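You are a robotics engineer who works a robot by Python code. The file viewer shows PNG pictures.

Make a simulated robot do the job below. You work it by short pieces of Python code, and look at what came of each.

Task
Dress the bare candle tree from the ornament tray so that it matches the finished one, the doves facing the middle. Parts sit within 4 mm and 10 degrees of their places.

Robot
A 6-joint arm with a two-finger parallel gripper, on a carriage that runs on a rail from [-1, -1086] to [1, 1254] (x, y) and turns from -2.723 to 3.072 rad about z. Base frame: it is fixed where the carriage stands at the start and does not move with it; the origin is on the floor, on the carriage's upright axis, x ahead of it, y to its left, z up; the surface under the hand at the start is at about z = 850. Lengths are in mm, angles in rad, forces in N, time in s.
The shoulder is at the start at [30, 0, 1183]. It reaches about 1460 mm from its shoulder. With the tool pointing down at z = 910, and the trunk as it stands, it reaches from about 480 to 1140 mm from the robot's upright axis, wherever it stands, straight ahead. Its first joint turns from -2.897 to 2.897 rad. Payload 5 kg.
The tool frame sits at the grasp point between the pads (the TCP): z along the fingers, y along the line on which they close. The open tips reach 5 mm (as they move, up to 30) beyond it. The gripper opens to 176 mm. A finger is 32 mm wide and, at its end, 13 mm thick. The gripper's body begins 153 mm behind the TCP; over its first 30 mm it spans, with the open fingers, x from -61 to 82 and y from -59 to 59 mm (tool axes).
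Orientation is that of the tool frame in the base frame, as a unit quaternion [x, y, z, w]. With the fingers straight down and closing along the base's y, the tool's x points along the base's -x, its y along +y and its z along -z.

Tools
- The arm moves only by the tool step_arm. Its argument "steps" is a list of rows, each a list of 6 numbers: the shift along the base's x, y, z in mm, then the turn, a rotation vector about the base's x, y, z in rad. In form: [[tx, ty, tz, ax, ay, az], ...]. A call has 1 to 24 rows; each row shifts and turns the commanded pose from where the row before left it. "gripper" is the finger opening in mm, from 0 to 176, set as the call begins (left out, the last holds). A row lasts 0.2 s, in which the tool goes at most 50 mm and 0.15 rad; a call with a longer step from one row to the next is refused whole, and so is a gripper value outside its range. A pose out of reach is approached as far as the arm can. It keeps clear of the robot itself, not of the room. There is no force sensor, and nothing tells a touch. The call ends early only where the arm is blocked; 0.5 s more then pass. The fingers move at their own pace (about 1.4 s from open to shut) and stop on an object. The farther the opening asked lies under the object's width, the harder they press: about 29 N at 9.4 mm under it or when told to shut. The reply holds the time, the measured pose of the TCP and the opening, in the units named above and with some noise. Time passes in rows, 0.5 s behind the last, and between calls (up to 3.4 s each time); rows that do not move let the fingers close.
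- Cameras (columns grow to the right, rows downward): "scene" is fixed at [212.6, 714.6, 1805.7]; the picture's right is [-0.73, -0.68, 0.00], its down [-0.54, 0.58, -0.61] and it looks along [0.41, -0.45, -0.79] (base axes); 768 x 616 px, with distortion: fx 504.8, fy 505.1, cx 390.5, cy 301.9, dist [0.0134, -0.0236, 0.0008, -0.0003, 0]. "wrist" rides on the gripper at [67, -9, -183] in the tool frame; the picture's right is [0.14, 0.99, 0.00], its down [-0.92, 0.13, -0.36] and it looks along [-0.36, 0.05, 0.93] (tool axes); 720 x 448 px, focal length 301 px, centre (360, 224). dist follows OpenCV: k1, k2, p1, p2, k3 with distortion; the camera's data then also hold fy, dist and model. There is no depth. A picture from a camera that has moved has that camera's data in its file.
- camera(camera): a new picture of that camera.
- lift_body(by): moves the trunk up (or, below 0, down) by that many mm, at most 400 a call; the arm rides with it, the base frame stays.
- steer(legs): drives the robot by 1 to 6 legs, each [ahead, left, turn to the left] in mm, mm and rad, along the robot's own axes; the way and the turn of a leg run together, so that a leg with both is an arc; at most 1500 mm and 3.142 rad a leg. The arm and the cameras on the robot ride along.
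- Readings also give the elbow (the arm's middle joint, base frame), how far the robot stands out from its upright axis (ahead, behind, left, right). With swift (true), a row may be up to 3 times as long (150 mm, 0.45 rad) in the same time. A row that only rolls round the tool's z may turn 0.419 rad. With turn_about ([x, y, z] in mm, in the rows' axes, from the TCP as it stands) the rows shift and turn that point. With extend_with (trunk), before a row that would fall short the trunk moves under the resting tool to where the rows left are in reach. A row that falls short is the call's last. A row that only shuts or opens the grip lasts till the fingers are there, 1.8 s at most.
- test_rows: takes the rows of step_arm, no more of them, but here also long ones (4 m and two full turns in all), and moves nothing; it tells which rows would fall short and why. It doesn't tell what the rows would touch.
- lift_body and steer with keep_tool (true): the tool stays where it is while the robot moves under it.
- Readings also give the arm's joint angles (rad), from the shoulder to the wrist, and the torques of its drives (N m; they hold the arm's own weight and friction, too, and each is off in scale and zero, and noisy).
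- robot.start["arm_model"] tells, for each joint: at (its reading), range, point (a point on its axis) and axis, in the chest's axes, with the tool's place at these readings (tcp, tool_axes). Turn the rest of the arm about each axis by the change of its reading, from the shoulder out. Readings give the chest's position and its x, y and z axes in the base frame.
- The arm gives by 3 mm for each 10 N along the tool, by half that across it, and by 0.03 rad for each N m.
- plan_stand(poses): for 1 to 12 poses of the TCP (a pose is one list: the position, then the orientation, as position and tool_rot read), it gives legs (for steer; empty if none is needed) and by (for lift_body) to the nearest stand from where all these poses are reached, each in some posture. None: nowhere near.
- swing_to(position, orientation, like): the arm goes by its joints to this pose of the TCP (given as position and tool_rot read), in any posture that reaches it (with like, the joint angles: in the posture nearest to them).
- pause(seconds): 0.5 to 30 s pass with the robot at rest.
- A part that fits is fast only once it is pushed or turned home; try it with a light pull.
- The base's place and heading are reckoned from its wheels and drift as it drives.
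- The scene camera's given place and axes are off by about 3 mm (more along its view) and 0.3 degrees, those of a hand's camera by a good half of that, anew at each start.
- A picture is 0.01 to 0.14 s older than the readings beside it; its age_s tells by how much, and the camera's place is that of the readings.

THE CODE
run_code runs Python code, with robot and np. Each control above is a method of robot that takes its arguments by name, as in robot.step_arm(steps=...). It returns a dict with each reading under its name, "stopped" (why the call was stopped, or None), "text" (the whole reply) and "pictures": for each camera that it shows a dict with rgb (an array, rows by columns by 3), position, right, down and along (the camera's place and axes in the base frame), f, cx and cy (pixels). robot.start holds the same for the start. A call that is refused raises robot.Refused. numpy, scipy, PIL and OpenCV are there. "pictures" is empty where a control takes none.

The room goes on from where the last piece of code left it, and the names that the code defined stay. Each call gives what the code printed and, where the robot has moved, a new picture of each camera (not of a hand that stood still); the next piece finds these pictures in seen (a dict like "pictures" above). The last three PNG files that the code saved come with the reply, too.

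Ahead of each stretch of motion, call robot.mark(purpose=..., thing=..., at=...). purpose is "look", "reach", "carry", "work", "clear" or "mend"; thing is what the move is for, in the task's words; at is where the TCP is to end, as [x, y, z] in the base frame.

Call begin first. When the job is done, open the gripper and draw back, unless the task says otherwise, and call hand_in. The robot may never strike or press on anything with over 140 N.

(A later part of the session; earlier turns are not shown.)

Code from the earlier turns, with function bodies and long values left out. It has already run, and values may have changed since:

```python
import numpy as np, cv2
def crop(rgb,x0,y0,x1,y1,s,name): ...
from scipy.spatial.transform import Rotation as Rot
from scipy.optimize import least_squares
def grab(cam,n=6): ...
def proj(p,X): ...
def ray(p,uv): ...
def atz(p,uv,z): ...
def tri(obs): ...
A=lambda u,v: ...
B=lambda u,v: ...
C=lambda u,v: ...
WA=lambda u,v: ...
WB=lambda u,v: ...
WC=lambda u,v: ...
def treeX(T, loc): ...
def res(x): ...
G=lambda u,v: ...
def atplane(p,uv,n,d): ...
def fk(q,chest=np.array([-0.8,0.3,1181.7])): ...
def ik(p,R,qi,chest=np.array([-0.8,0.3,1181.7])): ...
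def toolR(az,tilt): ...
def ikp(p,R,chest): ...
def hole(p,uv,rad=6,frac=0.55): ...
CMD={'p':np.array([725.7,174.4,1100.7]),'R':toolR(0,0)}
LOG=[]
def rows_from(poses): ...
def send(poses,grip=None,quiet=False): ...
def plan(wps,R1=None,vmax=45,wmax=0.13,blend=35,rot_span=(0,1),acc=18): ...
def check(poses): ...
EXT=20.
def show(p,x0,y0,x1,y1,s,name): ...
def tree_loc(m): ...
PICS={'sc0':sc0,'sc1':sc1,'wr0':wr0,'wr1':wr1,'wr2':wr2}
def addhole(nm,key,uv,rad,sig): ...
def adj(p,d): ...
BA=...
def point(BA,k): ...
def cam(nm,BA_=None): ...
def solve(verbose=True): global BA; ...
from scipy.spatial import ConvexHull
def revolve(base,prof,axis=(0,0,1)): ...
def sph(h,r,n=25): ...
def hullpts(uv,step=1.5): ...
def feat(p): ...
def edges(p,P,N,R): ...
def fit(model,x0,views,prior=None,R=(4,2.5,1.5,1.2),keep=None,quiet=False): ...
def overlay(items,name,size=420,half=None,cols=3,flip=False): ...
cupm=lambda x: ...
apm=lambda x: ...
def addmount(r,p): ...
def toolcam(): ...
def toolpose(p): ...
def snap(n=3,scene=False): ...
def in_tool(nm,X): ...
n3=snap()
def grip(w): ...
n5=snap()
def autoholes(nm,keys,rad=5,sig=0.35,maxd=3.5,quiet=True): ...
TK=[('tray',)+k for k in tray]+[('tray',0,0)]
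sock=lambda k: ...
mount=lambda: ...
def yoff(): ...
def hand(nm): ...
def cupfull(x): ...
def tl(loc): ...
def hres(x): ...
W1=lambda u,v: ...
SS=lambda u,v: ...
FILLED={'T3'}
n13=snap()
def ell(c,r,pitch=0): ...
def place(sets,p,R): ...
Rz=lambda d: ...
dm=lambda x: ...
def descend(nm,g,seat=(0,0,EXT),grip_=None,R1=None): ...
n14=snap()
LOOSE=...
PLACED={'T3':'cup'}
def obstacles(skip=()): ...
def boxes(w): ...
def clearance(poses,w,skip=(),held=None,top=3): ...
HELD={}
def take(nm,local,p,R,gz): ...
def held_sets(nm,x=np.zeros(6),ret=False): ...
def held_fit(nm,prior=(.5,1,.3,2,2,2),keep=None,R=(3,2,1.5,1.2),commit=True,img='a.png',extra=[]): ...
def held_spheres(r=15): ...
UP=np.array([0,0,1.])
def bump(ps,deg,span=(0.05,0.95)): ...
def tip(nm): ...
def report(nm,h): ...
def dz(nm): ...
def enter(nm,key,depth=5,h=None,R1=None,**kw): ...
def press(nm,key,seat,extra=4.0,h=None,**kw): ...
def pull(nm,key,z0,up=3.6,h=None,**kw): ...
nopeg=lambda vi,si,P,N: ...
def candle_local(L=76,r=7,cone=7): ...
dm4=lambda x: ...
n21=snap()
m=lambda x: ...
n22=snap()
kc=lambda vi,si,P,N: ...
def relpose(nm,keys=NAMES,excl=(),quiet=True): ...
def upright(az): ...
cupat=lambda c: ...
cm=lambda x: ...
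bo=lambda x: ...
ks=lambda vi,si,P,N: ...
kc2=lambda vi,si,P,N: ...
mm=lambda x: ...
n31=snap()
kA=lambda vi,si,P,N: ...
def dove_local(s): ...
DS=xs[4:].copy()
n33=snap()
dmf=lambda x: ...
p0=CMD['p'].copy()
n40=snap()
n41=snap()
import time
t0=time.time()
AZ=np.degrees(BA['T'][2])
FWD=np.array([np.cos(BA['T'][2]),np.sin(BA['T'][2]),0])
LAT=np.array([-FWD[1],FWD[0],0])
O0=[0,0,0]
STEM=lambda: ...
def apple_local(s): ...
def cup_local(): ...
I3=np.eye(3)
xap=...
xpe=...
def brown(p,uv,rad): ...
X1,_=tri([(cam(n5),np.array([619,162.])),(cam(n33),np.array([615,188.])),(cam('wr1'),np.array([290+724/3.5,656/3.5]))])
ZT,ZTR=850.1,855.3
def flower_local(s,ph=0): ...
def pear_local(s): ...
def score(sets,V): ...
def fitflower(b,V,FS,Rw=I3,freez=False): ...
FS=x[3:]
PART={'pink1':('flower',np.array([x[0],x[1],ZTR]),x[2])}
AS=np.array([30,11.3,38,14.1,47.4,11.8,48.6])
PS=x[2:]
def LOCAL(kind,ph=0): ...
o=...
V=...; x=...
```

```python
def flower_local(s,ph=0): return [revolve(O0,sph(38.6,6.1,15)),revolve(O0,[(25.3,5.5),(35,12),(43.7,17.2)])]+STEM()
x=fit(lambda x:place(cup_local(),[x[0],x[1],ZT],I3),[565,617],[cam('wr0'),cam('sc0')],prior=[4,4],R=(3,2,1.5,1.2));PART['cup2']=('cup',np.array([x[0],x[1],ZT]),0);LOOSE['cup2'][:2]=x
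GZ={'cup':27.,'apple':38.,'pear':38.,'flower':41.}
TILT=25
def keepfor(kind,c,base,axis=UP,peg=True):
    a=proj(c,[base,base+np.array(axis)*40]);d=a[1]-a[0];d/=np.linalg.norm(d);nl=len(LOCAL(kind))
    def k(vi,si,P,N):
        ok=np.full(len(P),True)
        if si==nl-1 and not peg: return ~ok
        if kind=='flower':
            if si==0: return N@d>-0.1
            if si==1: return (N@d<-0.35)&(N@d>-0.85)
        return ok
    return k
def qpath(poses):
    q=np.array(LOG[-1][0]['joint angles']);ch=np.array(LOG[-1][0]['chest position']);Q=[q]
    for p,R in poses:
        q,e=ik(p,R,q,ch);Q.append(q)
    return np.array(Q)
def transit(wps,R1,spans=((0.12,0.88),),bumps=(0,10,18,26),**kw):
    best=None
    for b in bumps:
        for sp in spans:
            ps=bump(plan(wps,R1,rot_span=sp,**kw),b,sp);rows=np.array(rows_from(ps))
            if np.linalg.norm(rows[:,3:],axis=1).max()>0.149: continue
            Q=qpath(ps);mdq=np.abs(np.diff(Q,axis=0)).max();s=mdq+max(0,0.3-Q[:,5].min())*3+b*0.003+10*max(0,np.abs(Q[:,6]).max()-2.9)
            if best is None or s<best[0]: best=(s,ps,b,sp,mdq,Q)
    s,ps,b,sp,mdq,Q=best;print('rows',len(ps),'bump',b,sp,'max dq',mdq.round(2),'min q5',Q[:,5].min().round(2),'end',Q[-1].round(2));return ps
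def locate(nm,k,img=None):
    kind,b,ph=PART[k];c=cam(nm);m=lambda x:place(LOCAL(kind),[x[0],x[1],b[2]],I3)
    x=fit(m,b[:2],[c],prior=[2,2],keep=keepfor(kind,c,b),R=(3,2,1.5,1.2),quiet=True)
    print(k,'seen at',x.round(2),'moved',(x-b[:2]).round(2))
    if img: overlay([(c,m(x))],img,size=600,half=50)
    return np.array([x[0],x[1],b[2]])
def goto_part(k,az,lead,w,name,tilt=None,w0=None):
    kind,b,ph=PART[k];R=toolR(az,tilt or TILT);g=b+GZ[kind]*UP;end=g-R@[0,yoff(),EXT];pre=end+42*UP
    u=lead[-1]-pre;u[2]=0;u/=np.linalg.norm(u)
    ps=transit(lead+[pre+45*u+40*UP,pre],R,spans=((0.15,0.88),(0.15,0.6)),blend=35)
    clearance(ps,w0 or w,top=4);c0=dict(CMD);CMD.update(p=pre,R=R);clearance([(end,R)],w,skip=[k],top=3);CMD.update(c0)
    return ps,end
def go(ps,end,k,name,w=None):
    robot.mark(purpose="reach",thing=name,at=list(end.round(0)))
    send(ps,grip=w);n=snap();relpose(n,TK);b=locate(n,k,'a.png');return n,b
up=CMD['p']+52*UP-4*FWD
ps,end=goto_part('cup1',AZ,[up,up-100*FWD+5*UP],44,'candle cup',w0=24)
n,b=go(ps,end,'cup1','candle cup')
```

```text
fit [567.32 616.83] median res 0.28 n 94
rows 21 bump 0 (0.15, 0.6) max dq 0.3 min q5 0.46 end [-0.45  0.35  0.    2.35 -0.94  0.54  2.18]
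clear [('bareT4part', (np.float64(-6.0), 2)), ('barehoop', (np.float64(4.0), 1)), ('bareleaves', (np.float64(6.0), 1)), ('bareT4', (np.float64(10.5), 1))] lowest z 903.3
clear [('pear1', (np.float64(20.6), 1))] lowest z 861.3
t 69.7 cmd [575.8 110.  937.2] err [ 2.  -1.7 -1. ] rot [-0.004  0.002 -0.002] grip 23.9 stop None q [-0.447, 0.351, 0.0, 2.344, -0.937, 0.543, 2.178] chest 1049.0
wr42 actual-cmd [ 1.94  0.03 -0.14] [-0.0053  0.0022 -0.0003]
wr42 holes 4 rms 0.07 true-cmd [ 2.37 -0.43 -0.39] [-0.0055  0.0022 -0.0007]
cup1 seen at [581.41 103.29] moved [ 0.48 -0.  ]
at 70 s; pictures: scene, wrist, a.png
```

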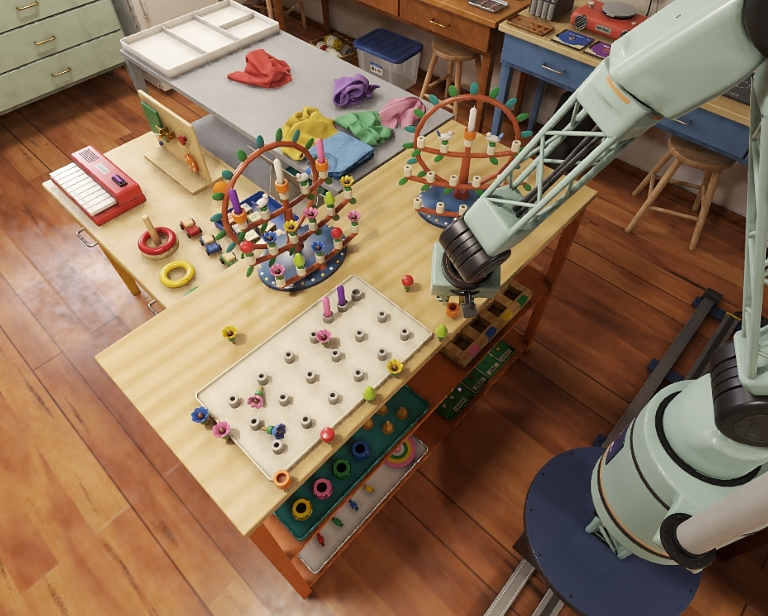

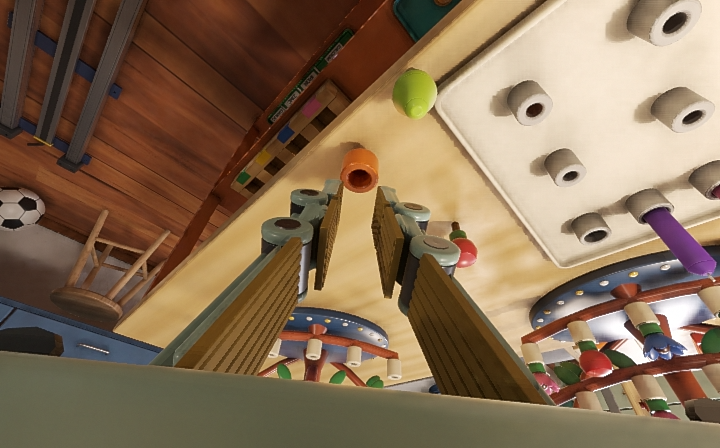

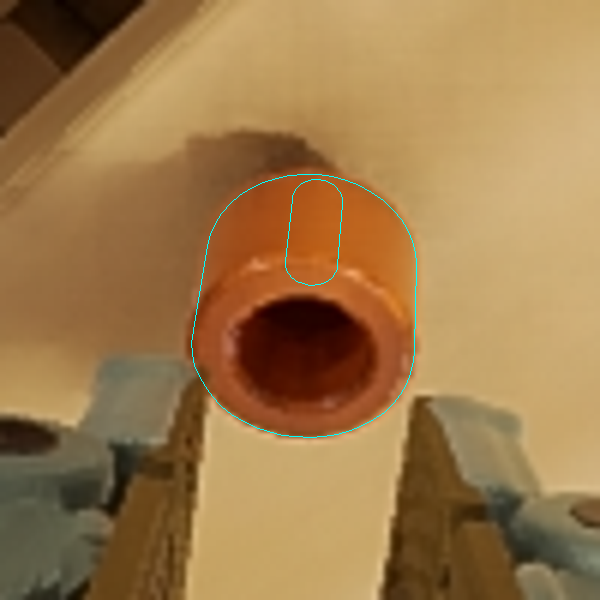

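```python
def pick(n,k,b,w,width,slow=False):
    kind=PART[k][0];g=b+GZ[kind]*UP;tp,tR=hand(n);d=g-(tp+tR@[0,yoff(),EXT])
    ps=plan([CMD['p']+[d[0],d[1],d[2]*0.35],CMD['p']+d],vmax=25,acc=12,blend=10)
    if slow: ps=[(CMD['p']+[d[0]*.5,d[1]*.5,-1],CMD['R'])]+ps
    send(ps,grip=w,quiet=True);n=snap();relpose(n,TK);b=locate(n,k);off=in_tool(n,b+GZ[kind]*UP)[0]-[0,yoff(),EXT];print('off',off.round(2))
    if abs(off[1])>1.3:
        assert abs(off[1])<4
        send([(CMD['p']+CMD['R'][:,1]*off[1],CMD['R'])],quiet=True);n=snap();relpose(n,TK);b=locate(n,k);off=in_tool(n,b+GZ[kind]*UP)[0]-[0,yoff(),EXT];print('off',off.round(2))
    take(n,LOCAL(kind),b,I3,GZ[kind]);HELD['kind']=kind
    r=grip(max(0,width-15));n=snap();relpose(n,TK);hfit(n,'b.png')
    assert abs(r['grip_width']-width)<4,r['grip_width']
    LOOSE.pop(k);return n
def hfit(n,img=None,peg=True,commit=True,prior=(.5,1,.4,2,2,.01),extra=[]):
    t,R=tip(n);return held_fit(n,prior=prior,keep=keepfor(HELD['kind'],cam(n),t,R[:,2],peg),img=img,commit=commit,extra=extra)
def upright(az,R=None):
    R=toolR(az,TILT) if R is None else R;a=R@HELD['R'][:,2];ax=np.cross(a,UP);s=np.linalg.norm(ax)
    return (Rot.from_rotvec(ax/s*np.arctan2(s,a@UP)).as_matrix() if s>1e-9 else np.eye(3))@R
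def carry(key,name,az=None,lift=60,via=[],R1=None,run=True):
    R1=upright(AZ if az is None else az) if R1 is None else R1;pre=point(BA,key)+13*UP-R1@HELD['p']
    w=LOG[-1][0]['grip_width']
    ps=transit([CMD['p']+lift*UP]+via+[pre-75*FWD+28*UP,pre],R1,spans=((0.12,0.88),(0.12,0.6),(0.4,0.9)))
    clearance(ps,w,held=held_spheres(17),top=4);c0=dict(CMD);CMD.update(p=pre,R=R1);clearance([(pre-29*UP,R1)],w+12,top=3);CMD.update(c0)
    if not run: return ps
    robot.mark(purpose="carry",thing=name,at=list((pre-29*UP).round(0)))
    r=send(ps);n=snap();relpose(n);hfit(n,'c.png',prior=(.3,.5,.3,2,2,.01),extra=sock(key));report(n,point(BA,key));return n
n=pick(n,'cup1',b,45,30,slow=True)
n=carry('T5','candle cup')
```

```text
wr43 actual-cmd [ 0.65 -1.21 -1.3 ] [-0.0029  0.0006 -0.0028]
wr43 holes 2 rms 0.08 true-cmd [ 1.41 -0.8  -0.66] [-0.0027  0.0002 -0.0028]
cup1 seen at [581.37 103.32] moved [0.44 0.03]
off [-0.37  0.93 -0.14]
grip 30.1 t 71.7 None
wr44 actual-cmd [ 2.11 -0.47 -1.18] [-0.0011 -0.0005 -0.0017]
wr44 holes 2 rms 0.07 true-cmd [ 2.33 -0.34 -0.92] [-0.0011 -0.0006 -0.0018]
in-hand shift [-0.1  -0.61  0.07] turn deg [ 1.2 -0.2  0. ]
rows 15 bump 0 (0.12, 0.6) max dq 0.14 min q5 0.48 end [ 0.32  0.29  0.    1.94 -0.41  0.57  0.89]
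clear [('bareT5', (np.float64(8.0), 15)), ('bareT4part', (np.float64(8.3), 15)), ('pear1', (np.float64(20.7), 1)), ('barehoop', (np.float64(26.1), 15))] lowest z 865.0
clear [('bareT4part', (np.float64(-1.0), 1)), ('bareT5', (np.float64(10.0), 1)), ('bareT4', (np.float64(19.9), 1))] lowest z 1038.7
t 75.2 cmd [ 718.9 -302.5 1102.2] err [ 1.  -0.4 -1.2] rot [-0.002  0.002 -0.   ] grip 30.1 stop None q [0.318, 0.293, 0.0, 1.941, -0.417, 0.567, 0.894] chest 1049.0
wr45 actual-cmd [ 1.31 -0.39 -1.01] [-0.0028  0.0004  0.0022]
wr45 holes 10 rms 0.16 true-cmd [ 1.24 -0.16 -0.84] [-0.0021  0.0007  0.0027]
in-hand shift [ 0.88 -0.3  -1.94] turn deg [ 3.1 -1.6 -0. ]
tip-hole [-0.62 -0.56 13.59] tilt 3.3 axis [0.022 0.053] heading -1.5
at 75 s; pictures: scene, wrist, b.png, c.png
```

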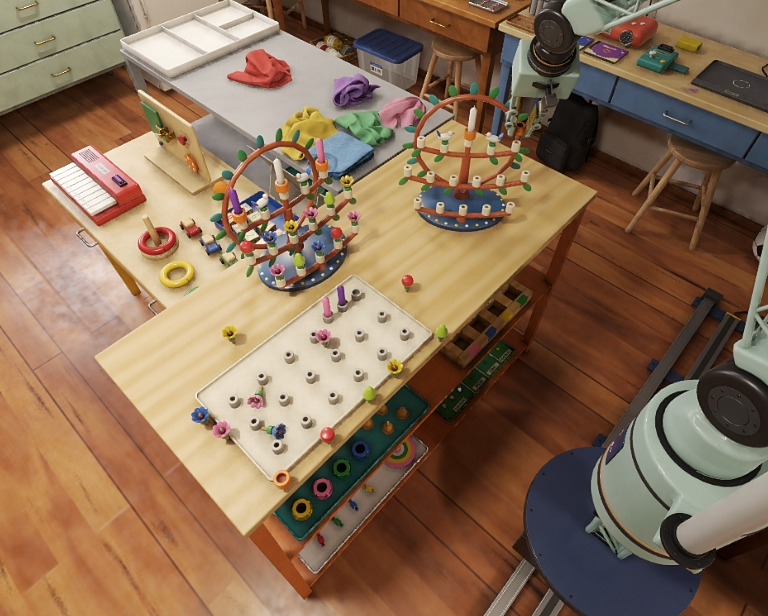

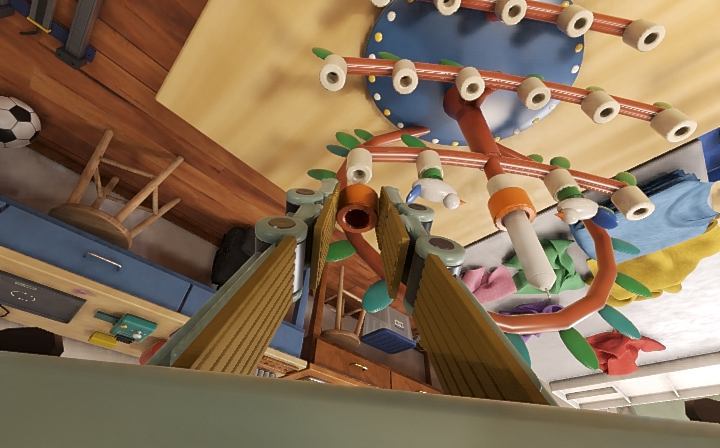

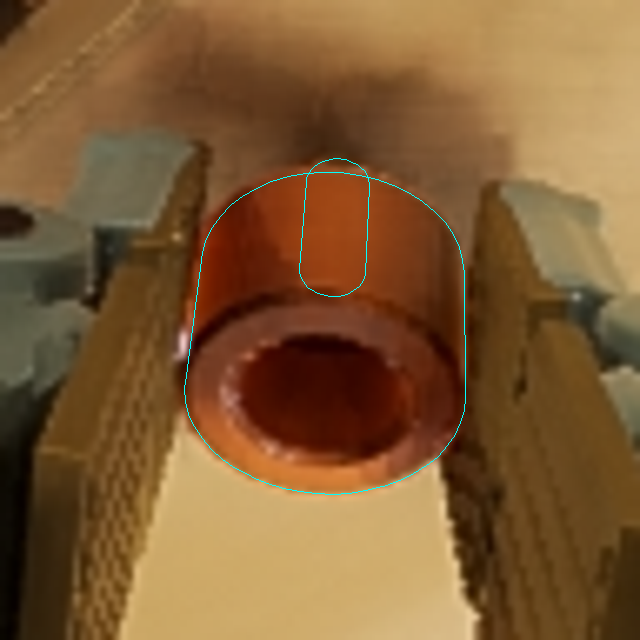

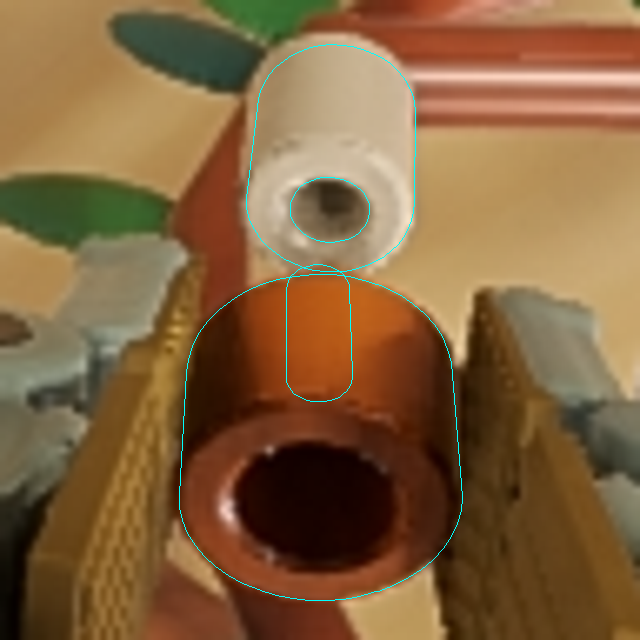

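```python
def fit(model,x0,views,prior=None,R=(4,2.5,1.5,1.2),keep=None,quiet=False):
    x=np.array(x0,float);x00=x.copy()
    for Rr in R:
        D=[]
        for vi,p in enumerate(views):
            sets=[proj(p,X) for X in model(x)]
            for si,uv in enumerate(sets):
                P,N=hullpts(uv);ok=(P[:,0]>2)&(P[:,1]>2)&(P[:,0]<p['rgb'].shape[1]-2)&(P[:,1]<p['rgb'].shape[0]-2)
                for sj in range(si):
                    eq=ConvexHull(sets[sj]).equations;ok&=(P@eq[:,:2].T+eq[:,2]).max(1)>1.0
                if keep is not None: ok&=keep(vi,si,P,N)
                if ok.sum()<2: continue
                P,N=P[ok],N[ok];off,g=edges(p,P,N,Rr if 'dist' not in p else min(Rr,2));D.append((vi,si,N,(N*P).sum(1)+off,np.minimum(g/0.12,1)))
        def f(x):
            M=model(x);e=np.concatenate([((proj(views[vi],M[si])@N.T).max(0)-s)*w for vi,si,N,s,w in D])
            e=np.sign(e)*0.5*np.sqrt(np.log1p((e/0.5)**2))
            return e if prior is None else np.r_[e,(x-x00)/np.array(prior)*1.0]
        r=least_squares(f,x);x=r.x
    if not quiet: print('fit',x.round(2),'median res',np.median(np.abs(r.fun)).round(2),'n',len(r.fun))
    return x
def hfit(n,img=None,peg=True,commit=True,prior=(.5,1,.3,1,1,.01),extra=[]):
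    t,R=tip(n);k0=keepfor(HELD['kind'],cam(n),t,R[:,2],peg);nl=len(HELD['local']);prior=list(prior)
    k=lambda vi,si,P,N:k0(vi,si,P,N)&((np.abs(N@[0.99,0.1])<0.8)|(si>=nl-2 and HELD['kind']!='cup')|(si==0 and HELD['kind']=='flower'))
    if HELD['kind']=='cup': prior[3]=0.05;prior[4]=0.3
    return held_fit(n,prior=prior,keep=k,img=img,commit=commit,extra=extra)
take('wr43',LOCAL('cup'),[581.37,103.32,ZT],I3,27.)
hfit('wr44','b.png');hfit('wr45','a.png',prior=(.3,.5,.2,1,1,.01),extra=sock('T5'));report('wr45',point(BA,'T5'))
o=[]
for key,hd in (('T4',AZ+90),('T2',AZ-90)):
    h=point(BA,key);md=lambda x:place(dove_local(DS)[:5],h+[x[0],x[1],x[2]],Rz(x[3]))
    x=fit(md,[0,0,-15.3,hd],[cam('wr45')],prior=[.7,.7,.7,10],R=(3,2,1.5,1.2));print(key,'heading error',x[3]-hd);o.append((cam('wr45'),md(x)))
    if key=='T4': print('tail reach',min((md(x)[3]-point(BA,'T5'))@LAT))
overlay(o,'c.png',size=500)
```

```text
in-hand shift [-0.03 -0.92 -0.  ] turn deg [ 0. -0. -0.]
in-hand shift [ 0.11 -0.09 -0.02] turn deg [-0.  -0.2  0. ]
tip-hole [ 1.21 -0.03 12.17] tilt 1.0 axis [-0.015 -0.009] heading 0.3
fit [ -0.26  -0.06 -15.42  39.45] median res 0.17 n 152
T4 heading error 0.6080694860126883
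tail reach 36.195446532632936
fit [  -0.42    0.09  -15.63 -141.08] median res 0.31 n 171
T2 heading error 0.06927628788014317
at 75 s; pictures: b.png, a.png, c.png
```

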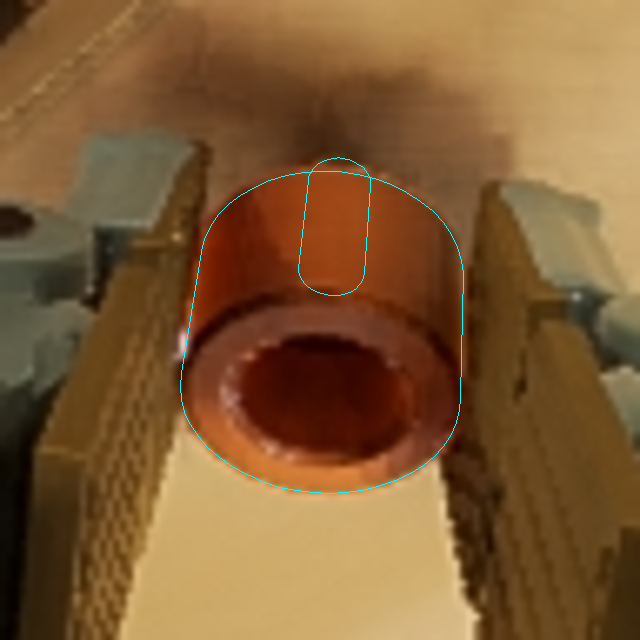

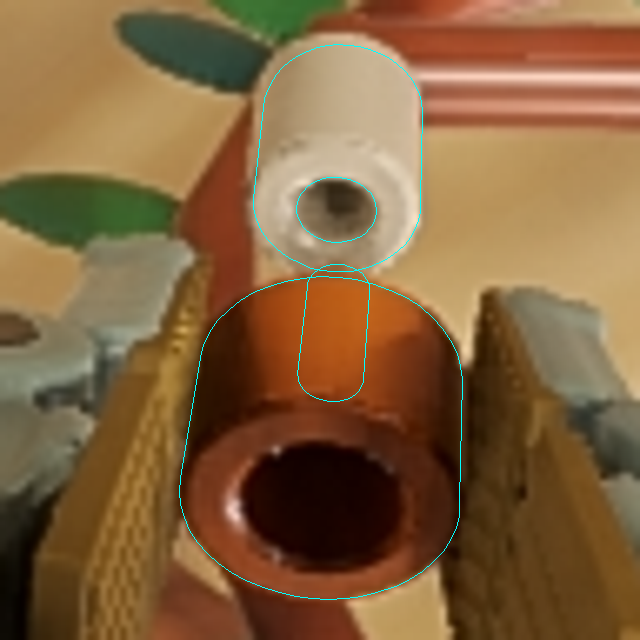

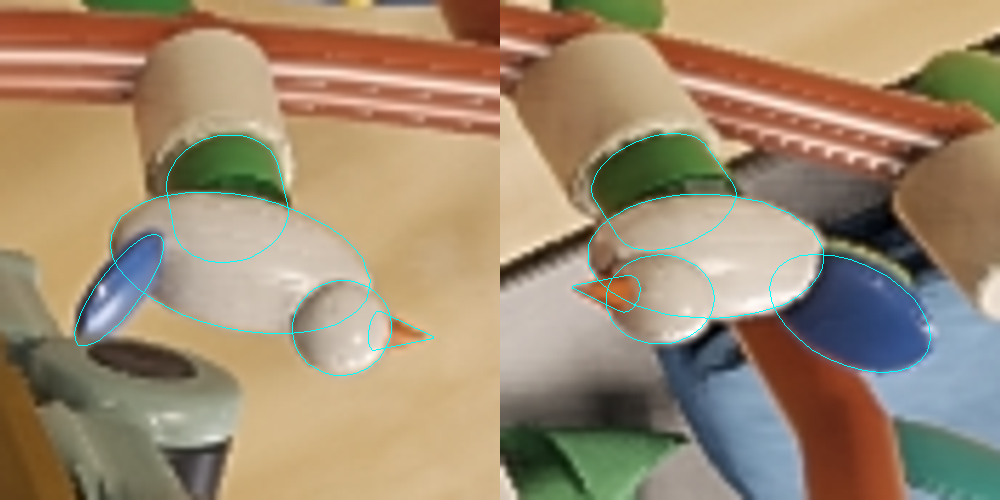

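```python
def seat(n,key,name,h=None,depth=-15.3,fitter=None,R1=None):
    h=point(BA,key) if h is None else h
    fitter=fitter or (lambda n,img:hfit(n,img,peg=False,commit=False,prior=(.5,.5,.3,1,1,.01)))
    tp,tR=hand(n);R0_=CMD['R'].copy();R1=R0_ if R1 is None else R1
    d=tp+R1@R0_.T@tR@HELD['p']-h;p0=CMD['p'].copy();H=d[2];rv=Rot.from_matrix(R1@R0_.T).as_rotvec()
    assert 6<H<22 and np.hypot(*d[:2])<9,d
    send([(p0+[-d[0]*a,-d[1]*a,-z],Rot.from_rotvec(rv*a).as_matrix()@R0_) for a,z in [(0.7,H*0.25),(1,H*0.65),(1,H),(1,H+5.5)]],quiet=True)
    n=snap();relpose(n,excl=[key]);x=fitter(n,'a.png');e=report(n,h);z0=dz(n)
    assert e[2]<-2.8 and np.hypot(*e[:2])<2.2 and np.abs(x[3:]).max()<2.2,'entry'
    robot.mark(purpose="work",thing=name,at=list((CMD['p']-(e[2]-depth)*UP).round(0)))
    D=e[2]-depth;p0=CMD['p'].copy();c=-e[:2]*0.5
    send([(p0+[c[0],c[1],-z],CMD['R']) for z in (D*0.55,D,D+2.8)],quiet=True)
    n=snap();relpose(n,excl=[key]);x=fitter(n,'b.png');e=report(n,h);print('give',round(dz(n)-z0,2))
    assert abs(e[2]-depth)<1.2,'depth'
    return n
def release(key,kind,name,w):
    back=CMD['p']-48*CMD['R'][:,2]
    robot.mark(purpose="clear",thing=name,at=list(back.round(0)))
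    grip(w);FILLED.add(key);PLACED[key]=kind;return back
n=seat('wr45','T5','candle cup')
back=release('T5','cup','candle cup',37)
ps,end=goto_part('cup2',AZ,[back,back-80*FWD+10*UP],45,'candle cup',w0=37)
n,b=go(ps,end,'cup2','candle cup')
```

```text
wr46 actual-cmd [ 0.63 -0.15 -0.47] [-0.0021  0.0031  0.0031]
wr46 holes 10 rms 0.14 true-cmd [ 1.3  -0.62 -0.79] [-0.0022  0.0029  0.0029]
in-hand shift [-0.02 -0.02 -0.01] turn deg [ 0. -0. -0.]
tip-hole [-0.04 -0.47 -5.46] tilt 0.9 axis [-0.013 -0.009] heading 0.3
wr47 actual-cmd [0.77 0.28 1.18] [-0.007   0.0031  0.0025]
wr47 holes 9 rms 0.23 true-cmd [ 1.23 -0.13  1.7 ] [-0.0063  0.0028  0.0019]
in-hand shift [ 0.11 -0.05 -0.02] turn deg [-0. -0.  0.]
tip-hole [ -0.09   0.07 -15.59] tilt 0.8 axis [-0.013 -0.004] heading 0.3
give 2.49
grip 36.7 t 78.0 None
rows 25 bump 0 (0.15, 0.88) max dq 0.11 min q5 0.51 end [-1.03  0.73  0.    1.53 -0.47  1.09  2.18]
clear [('bareT5part', (np.float64(0.6), 1)), ('bareT4part', (np.float64(2.5), 1)), ('bareT5', (np.float64(8.5), 1)), ('cup2', (np.float64(15.5), 25))] lowest z 903.3
clear [('traypeg', (np.float64(33.6), 1))] lowest z 861.3
t 80.5 cmd [562.9 617.  943.1] err [  63.9 -596.2  136.6] rot [ 0.001 -0.014  0.   ] grip 36.7 stop None q [-0.255, 0.175, 0.0, 2.182, -0.658, 0.693, 1.644] chest 1049.0
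t 81.1 cmd [562.2 623.6 937.2] err [  64.6 -595.4  135.1] rot [ 0.004 -0.015  0.004] grip 36.7 stop None q [-0.264, 0.182, 0.0, 2.185, -0.654, 0.684, 1.653] chest 1049.0
wr48 actual-cmd [  65.54 -594.21  134.96] [ 0.0069 -0.0119  0.0011]
wr48 no holes
Traceback (most recent call last):
  File "code52", line 44, in go
    send(ps,grip=w);n=snap();relpose(n,TK);b=locate(n,k,'a.png');return n,b
                                             ~~~~~~^^^^^^^^^^^^^
  File "code52", line 32, in locate
    x=fit(m,b[:2],[c],prior=[2,2],keep=keepfor(kind,c,b),R=(3,2,1.5,1.2),quiet=True)
  File "code54", line 19, in fit
    r=least_squares(f,x);x=r.x
  File "code54", line 16, in f
    M=model(x);e=np.concatenate([((proj(views[vi],M[si])@N.T).max(0)-s)*w for vi,si,N,s,w in D])
                 ~~~~~~~~~~~~~~^^^^^^^^^^^^^^^^^^^^^^^^^^^^^^^^^^^^^^^^^^^^^^^^^^^^^^^^^^^^^^^^^
ValueError: need at least one array to concatenate
at 81 s; pictures: scene, wrist, a.png, b.png
```

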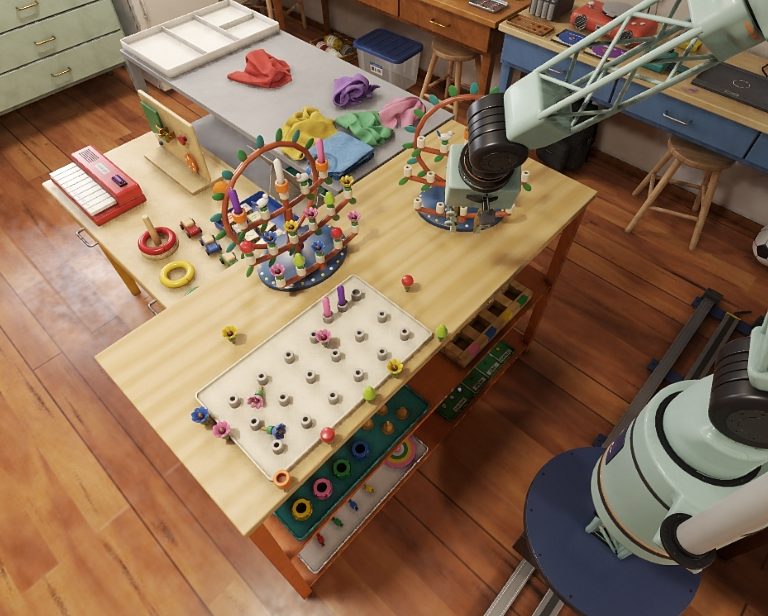

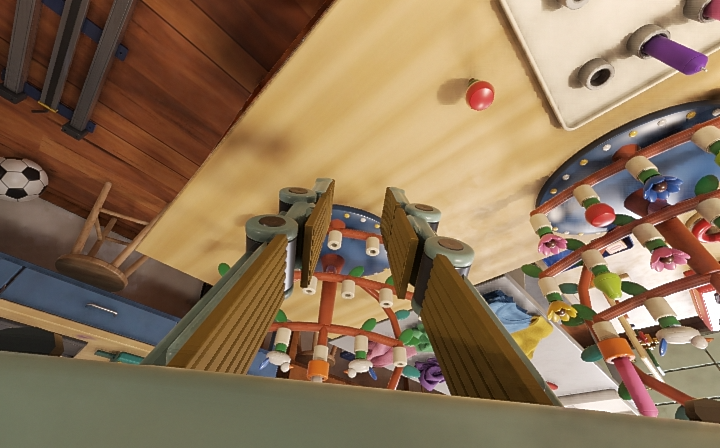

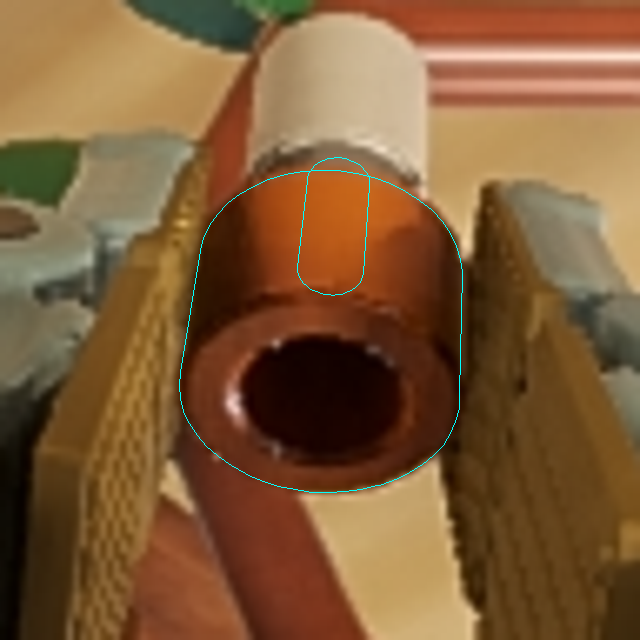

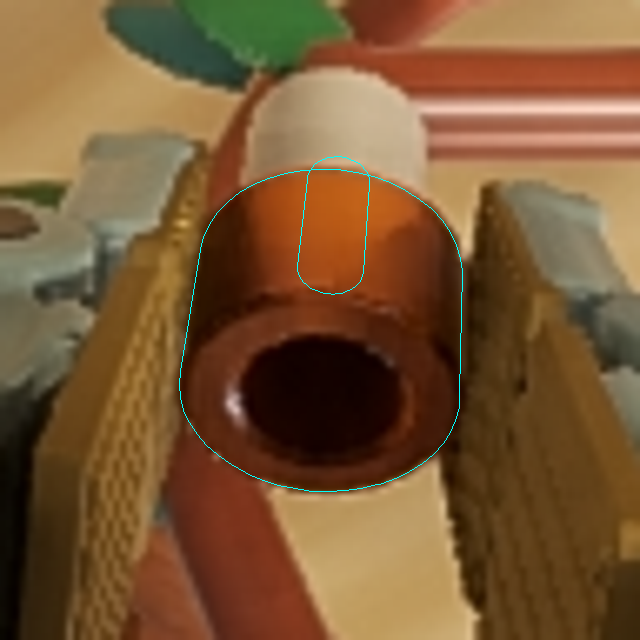

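```python
for l in LOG[-2:]: print(l[0]['text']);print('--')
print(np.array([p for p,R in ps]).round(1))
```

```text
time_s: 80.5
position: [626.8, 20.8, 1079.7]
tool_rot: [0.422, 0.879, -0.09, 0.201]
grip_width: 36.7
joint angles: [-0.255, 0.175, 0.0, 2.182, -0.658, 0.693, 1.644]
joint torques: [-8.45, -24.54, -0.73, -24.21, -1.45, 0.23, -0.18]
elbow: [184.7, 40.4, 1679.8]
out of reach, approached as far as the arm can: row 10 (row 10: the arm would meet the robot's body; short by 18.0 mm and 0.0 rad)
joints allow a turn about the tool's z of: [1.396, -4.538]
trunk travel left (down, up): [-15.0, 335.0]
robot x, y, heading: [0.2, -1.1, 0.0]
stands out: [669.0, 247.0, 1484.0, 1316.0]
chest position: [0.0, 0.2, 1049.0]
chest axes: [[1.0, -0.0001, 0.0001], [0.0001, 1.0, 0.0], [-0.0001, 0.0, 1.0]]
--
time_s: 81.1
position: [626.8, 28.2, 1072.3]
tool_rot: [0.421, 0.88, -0.088, 0.201]
grip_width: 36.7
joint angles: [-0.264, 0.182, 0.0, 2.185, -0.654, 0.684, 1.653]
joint torques: [-6.2, -26.16, 1.4, -24.37, -1.03, -0.16, -0.61]
elbow: [187.0, 41.9, 1679.6]
joints allow a turn about the tool's z of: [1.222, -4.538]
trunk travel left (down, up): [-15.0, 335.0]
robot x, y, heading: [0.2, -1.0, 0.0]
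stands out: [668.0, 247.0, 1484.0, 1316.0]
chest position: [0.0, 0.3, 1049.0]
chest axes: [[1.0, 0.0, 0.0001], [0.0, 1.0, 0.0], [-0.0001, 0.0, 1.0]]
--
[[ 714.7 -298.8 1081.5]
 [ 704.6 -286.8 1104.7]
 [ 679.1 -255.5 1120.5]
 [ 656.8 -217.9 1122.5]
 [ 648.9 -175.1 1116.3]
 [ 644.2 -132.  1108.3]
 [ 639.5  -88.8 1100.4]
 [ 634.8  -45.7 1092.4]
 [ 630.1   -2.5 1084.5]
 [ 625.4   40.6 1076.5]
 [ 620.8   83.8 1068.6]
 [ 616.1  126.9 1060.6]
 [ 611.4  170.  1052.6]
 [ 606.7  213.2 1044.7]
 [ 602.   256.3 1036.7]
 [ 597.4  299.5 1028.8]
 [ 592.7  342.6 1020.8]
 [ 588.   385.8 1012.8]
 [ 583.3  428.9 1004.9]
 [ 578.6  472.1  996.9]
 [ 573.9  515.2  989. ]
 [ 569.3  558.2  980.3]
 [ 565.1  597.1  960.4]
 [ 562.9  617.   943.1]
 [ 562.2  623.6  937.2]]
at 81 s; pictures: none, as the robot has not moved
```

```python
tp,tR=toolpose(PICS['wr48']);print(tp,Rot.from_matrix(tR@CMD['R'].T).as_rotvec())
CMD['p']=tp-[1,0,-0.5];CMD['R']=Rot.from_rotvec([0.003,-0.002,0]).as_matrix()@tR
_send=send
def send(poses,grip=None,quiet=False):
    assert len(poses)<=24
    t=robot.test_rows(steps=rows_from(poses))['text']
    assert 'every row is in reach' in t,t
    r=_send(poses,grip,quiet)
    if 'out of reach' in r['text'] or 'blocked' in r['text']:
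        print(r['text']);raise RuntimeError('short')
    return r
for via in ([660,150,1045],[680,150,1030],[660,120,1010]):
    ps,end=goto_part('cup2',AZ,[np.array(via,float)],45,'candle cup',w0=45)
    t=robot.test_rows(steps=rows_from(ps))['text'];print(via,t)
    if 'every row' in t: break
n,b=go(ps,end,'cup2','candle cup',w=45)
```

```text
[ 627.7307   29.3509 1072.1908] [ 0.0069 -0.0119  0.0011]
rows 17 bump 0 (0.15, 0.6) max dq 0.07 min q5 0.68 end [-1.03  0.73  0.    1.53 -0.47  1.09  2.18]
clear [('cup2', (np.float64(17.9), 17))] lowest z 903.3
clear [('traypeg', (np.float64(33.6), 1))] lowest z 861.3
[660, 150, 1045] every row is in reach
t 84.9 cmd [562.2 623.6 937.2] err [-0.8 -0.5  0.1] rot [-0.001  0.005  0.   ] grip 44.9 stop None q [-1.025, 0.728, 0.0, 1.531, -0.461, 1.091, 2.176] chest 1049.0
wr49 actual-cmd [ 0.7   0.16 -0.34] [-0.001   0.004  -0.0004]
wr49 holes 4 rms 0.29 true-cmd [ 0.06 -0.66  0.11] [-0.0016  0.0043 -0.0005]
cup2 seen at [566.68 616.34] moved [-0.63 -0.49]
at 85 s; pictures: scene, wrist, a.png
```

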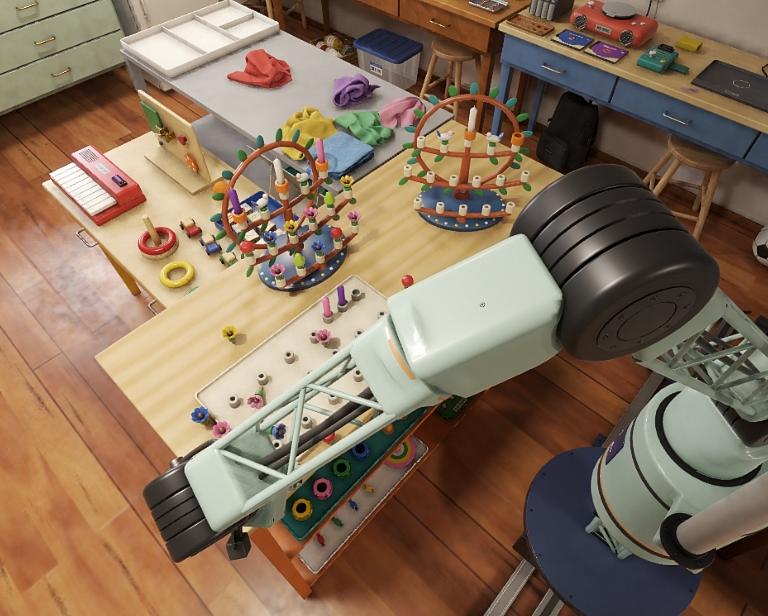

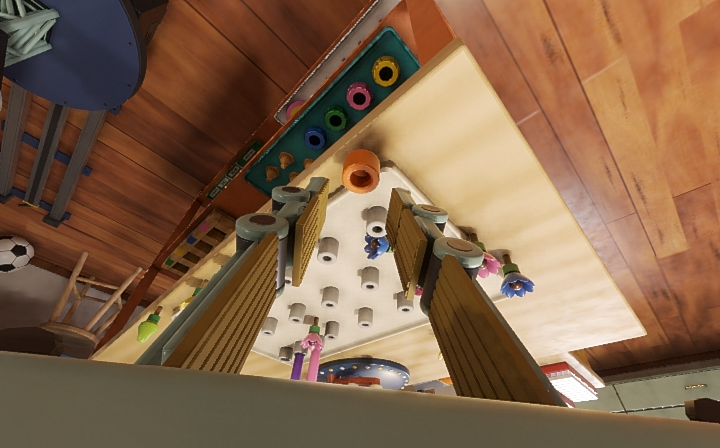

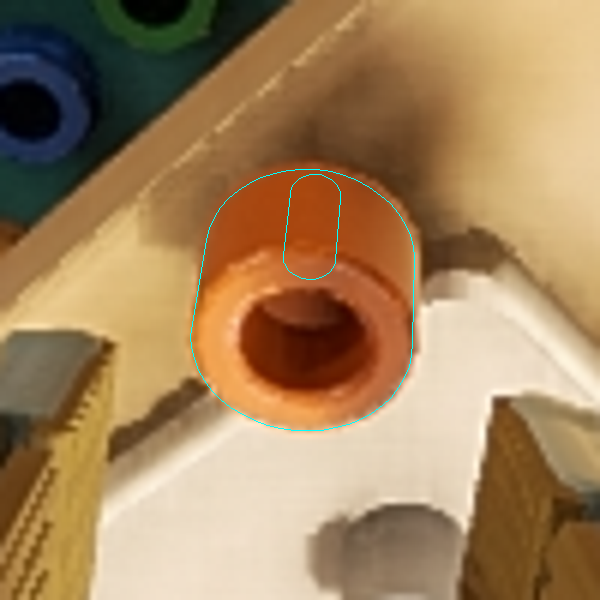

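```python
for nm_,pr in [('corner-near',[('wr49',(389.5,168)),('wr0',WB(1326,368)),('sc0',C(404,882))]),('corner0',[(n21,(607,113)),('wr1',(290+298/3.5,133/3.5)),('sc0',C(1046,294))]),('corner1',[(n21,(309,72)),('wr1',(290+203/3.5,803/3.5)),('sc0',C(733,62))]),('corner2',[(n14,(524,279)),('wr0',WB(1098,897)),('sc0',C(106,540))])]:
    print(nm_,*tri([(cam(a),np.array(uv,float)) for a,uv in pr]))
```

```text
corner-near [586.1983 629.4672 861.8945] [array([-0.5, -0.6]), array([0.3, 0.7]), array([ 0.5, -0. ])]
corner0 [579.7001 176.8356 861.3995] [array([ 1.1, -1.1]), array([1.1, 0.7]), array([ 0.3, -0.1])]
corner1 [832.3742 174.7725 859.0278] [array([-1. , -0.1]), array([ 0.3, -0.4]), array([ 0.2, -0. ])]
corner2 [832.4641 625.2002 865.5588] [array([-1.5,  1. ]), array([-0. , -0.1]), array([-0.4,  0.9])]
at 85 s; pictures: none, as the robot has not moved
```

```python
GZ['cup']=29.
n=pick(n,'cup2',b,44,30)
n=carry('T1','candle cup',lift=75)
```

```text
wr50 actual-cmd [0.75 1.58 0.67] [-0.0023  0.0051  0.0006]
wr50 holes 4 rms 0.13 true-cmd [0.63 0.69 1.16] [-0.0025  0.0051  0.0002]
cup2 seen at [566.35 616.58] moved [-0.96 -0.26]
off [ 0.18 -1.38  1.09]
wr51 actual-cmd [1.59 1.96 0.99] [ 0.0004  0.0064 -0.001 ]
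wr51 holes 4 rms 0.08 true-cmd [1.1 0.8 1.5] [-0.      0.0063 -0.0015]
cup2 seen at [566.7 616.7] moved [-0.62 -0.13]
off [ 0.34 -0.09  1.35]
grip 28.4 t 87.7 None
wr52 actual-cmd [1.62 2.11 0.97] [ 0.0006  0.0063 -0.0008]
wr52 holes 2 rms 0.09 true-cmd [1.06 1.14 1.48] [ 0.0001  0.0063 -0.0013]
in-hand shift [-0.13 -0.13  0.01] turn deg [ 0.   0.1 -0. ]
rows 24 bump 0 (0.12, 0.6) max dq 0.07 min q5 0.83 end [ 0.05  0.51  0.    1.56 -0.45  0.83  1.1 ]
clear [('bareT1', (np.float64(8.0), 24)), ('bareT2part', (np.float64(11.2), 24)), ('barehoop', (np.float64(26.0), 24)), ('bareleaves', (np.float64(27.5), 24))] lowest z 866.6
clear [('bareT2part', (np.float64(0.3), 1)), ('bareT1', (np.float64(10.4), 1)), ('bareT2', (np.float64(22.7), 1))] lowest z 1042.7
t 93.0 cmd [ 906.7 -151.3 1105.8] err [ 1.3 -2.5  1.3] rot [-0.005  0.003 -0.001] grip 28.4 stop None q [0.054, 0.511, 0.0, 1.552, -0.447, 0.836, 1.098] chest 1049.0
wr53 actual-cmd [ 1.07 -2.51  1.05] [-0.0035  0.0071  0.0003]
wr53 holes 7 rms 0.13 true-cmd [ 1.3  -1.52  1.52] [-0.0033  0.0071  0.0001]
in-hand shift [ 0.09 -0.03 -0.01] turn deg [-0.  -0.1  0. ]
tip-hole [ 0.9  -1.67 14.49] tilt 0.4 axis [0.006 0.004] heading 0.1
at 93 s; pictures: scene, wrist, b.png, c.png
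```

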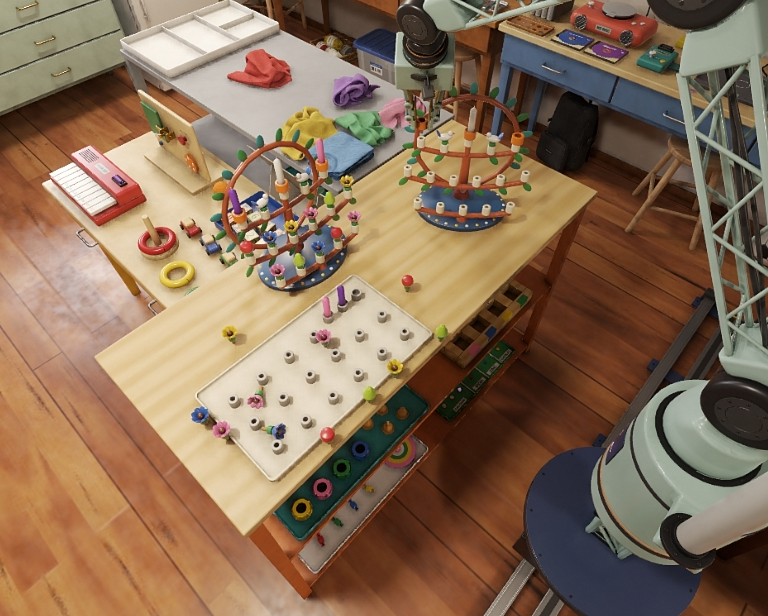

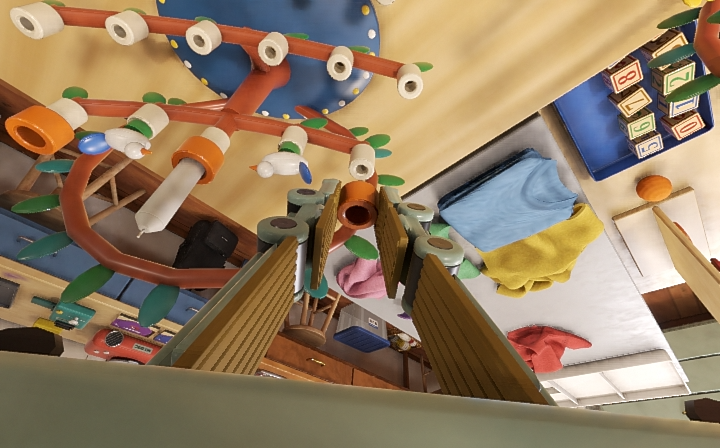

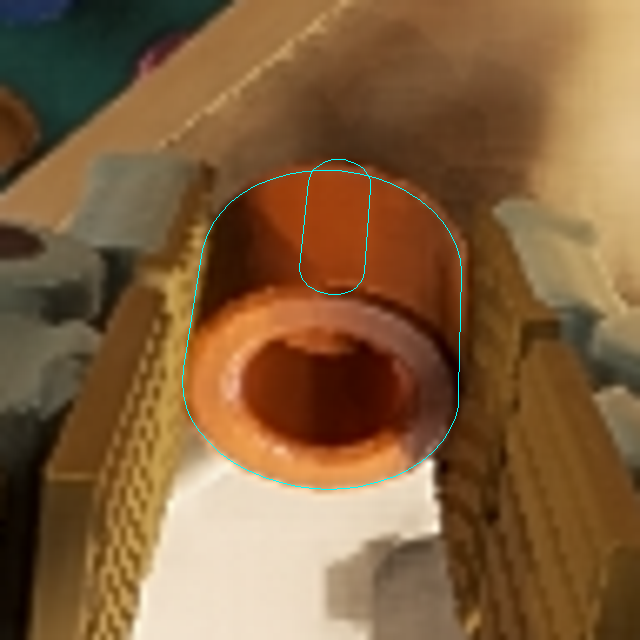

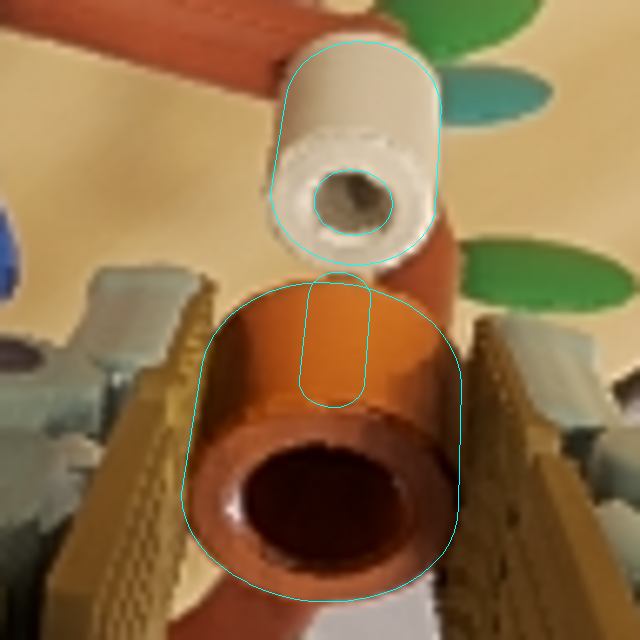

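```python
n=seat(n,'T1','candle cup')
back=release('T1','cup','candle cup',36)
for k,names in [('cp',['wr2',n3,n5,n14,n31,n33]),('cv',['wr2',n3,n5,n13,n31,n33])]:
    V=[cam(q) for q in names];m=lambda x:[revolve([x[0],x[1],0],[(880,7.7),(x[2]-8,7.7),(x[2],2.2)])]
    def keep(vi,si,P,N):
        a=proj(V[vi],[[*LOOSE[k][:2],880],[*LOOSE[k][:2],930]]);d=a[1]-a[0];d/=np.linalg.norm(d);return N@d>-0.3
    x=fit(m,[*LOOSE[k][:2],937],V,keep=keep,prior=[5,5,5],R=(3,2,1.5,1.2));LOOSE[k][:2]=x[:2];PART[k]=('candle',np.array([x[0],x[1],x[2]-77.7]),0)
GZ['candle']=53.
_LOCAL=LOCAL
def LOCAL(kind,ph=0): return [revolve(O0,[(0,7),(0.7,7.7),(69.7,7.7),(77.7,2.2)])] if kind=='candle' else _LOCAL(kind,ph)
_keepfor=keepfor
def keepfor(kind,c,base,axis=UP,peg=True):
    if kind!='candle': return _keepfor(kind,c,base,axis,peg)
    a=proj(c,[base+np.array(axis)*24,base+np.array(axis)*60]);d=a[1]-a[0];d/=np.linalg.norm(d)
    return lambda vi,si,P,N:((P-a[0])@d>0)
def goto_part(k,az,lead,w,name,tilt=None,w0=None,H=None):
    kind,b,ph=PART[k];R=toolR(az,tilt or TILT);g=b+GZ[kind]*UP;end=g-R@[0,yoff(),EXT];pre=end+(H or (52 if kind=='candle' else 45))*UP
    u=lead[-1]-pre;u[2]=0;u/=np.linalg.norm(u)
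    ps=transit(lead+[pre+45*u+40*UP,pre],R,spans=((0.15,0.88),(0.15,0.6)),blend=35,vmax=48)
    clearance(ps,w0 or w,top=4);c0=dict(CMD);CMD.update(p=pre,R=R);clearance([(end,R)],w,skip=[k],top=3);CMD.update(c0)
    return ps,end
ps,end=goto_part('cp',-58,[back,back-80*FWD+10*UP],30,'pink candle',w0=36)
n,b=go(ps,end,'cp','pink candle')
```

```text
wr54 actual-cmd [ 1.35 -1.46  0.6 ] [-0.0104  0.0076 -0.0022]
wr54 holes 5 rms 0.11 true-cmd [ 1.15 -1.11 -0.07] [-0.0101  0.0077 -0.0018]
in-hand shift [-0.02  0.13 -0.02] turn deg [-0.  0.  0.]
tip-hole [-0.19  0.07 -7.04] tilt 0.7 axis [0.007 0.011] heading -0.0
wr55 actual-cmd [ 0.54 -1.51  2.17] [-0.0085  0.0054  0.0005]
wr55 holes 5 rms 0.11 true-cmd [ 0.52 -1.    2.02] [-0.0081  0.0053  0.0001]
in-hand shift [ 0.08  0.17 -0.08] turn deg [-0. -0.  0.]
tip-hole [ -0.6    0.25 -16.01] tilt 0.6 axis [0.004 0.009] heading 0.1
give 2.09
grip 36.4 t 95.8 None
fit [782.01 305.65 936.76] median res 0.19 n 539
fit [781.5  260.82 936.61] median res 0.19 n 487
rows 14 bump 0 (0.15, 0.88) max dq 0.09 min q5 0.78 end [-0.57  0.62  0.    1.66 -0.55  0.95  1.92]
clear [('bareT1part', (np.float64(0.2), 1)), ('bareT2part', (np.float64(2.9), 1)), ('bareT1', (np.float64(9.5), 1)), ('cp', (np.float64(15.0), 14))] lowest z 948.2
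clear [('cv', (np.float64(11.1), 1)), ('pink1', (np.float64(37.9), 1))] lowest z 896.2
t 99.1 cmd [777.7 312.9 982.2] err [ 2.4  0.6 -0.3] rot [-0.006 -0.001  0.002] grip 36.4 stop None q [-0.572, 0.62, 0.0, 1.649, -0.548, 0.96, 1.925] chest 1049.0
wr56 actual-cmd [ 2.1   3.07 -0.27] [-0.0056  0.002   0.0002]
wr56 holes 5 rms 0.16 true-cmd [ 1.32  2.36 -0.33] [-0.0057  0.0023 -0.0004]
cp seen at [781.84 305.79] moved [-0.17  0.14]
at 99 s; pictures: scene, wrist, b.png, a.png
```

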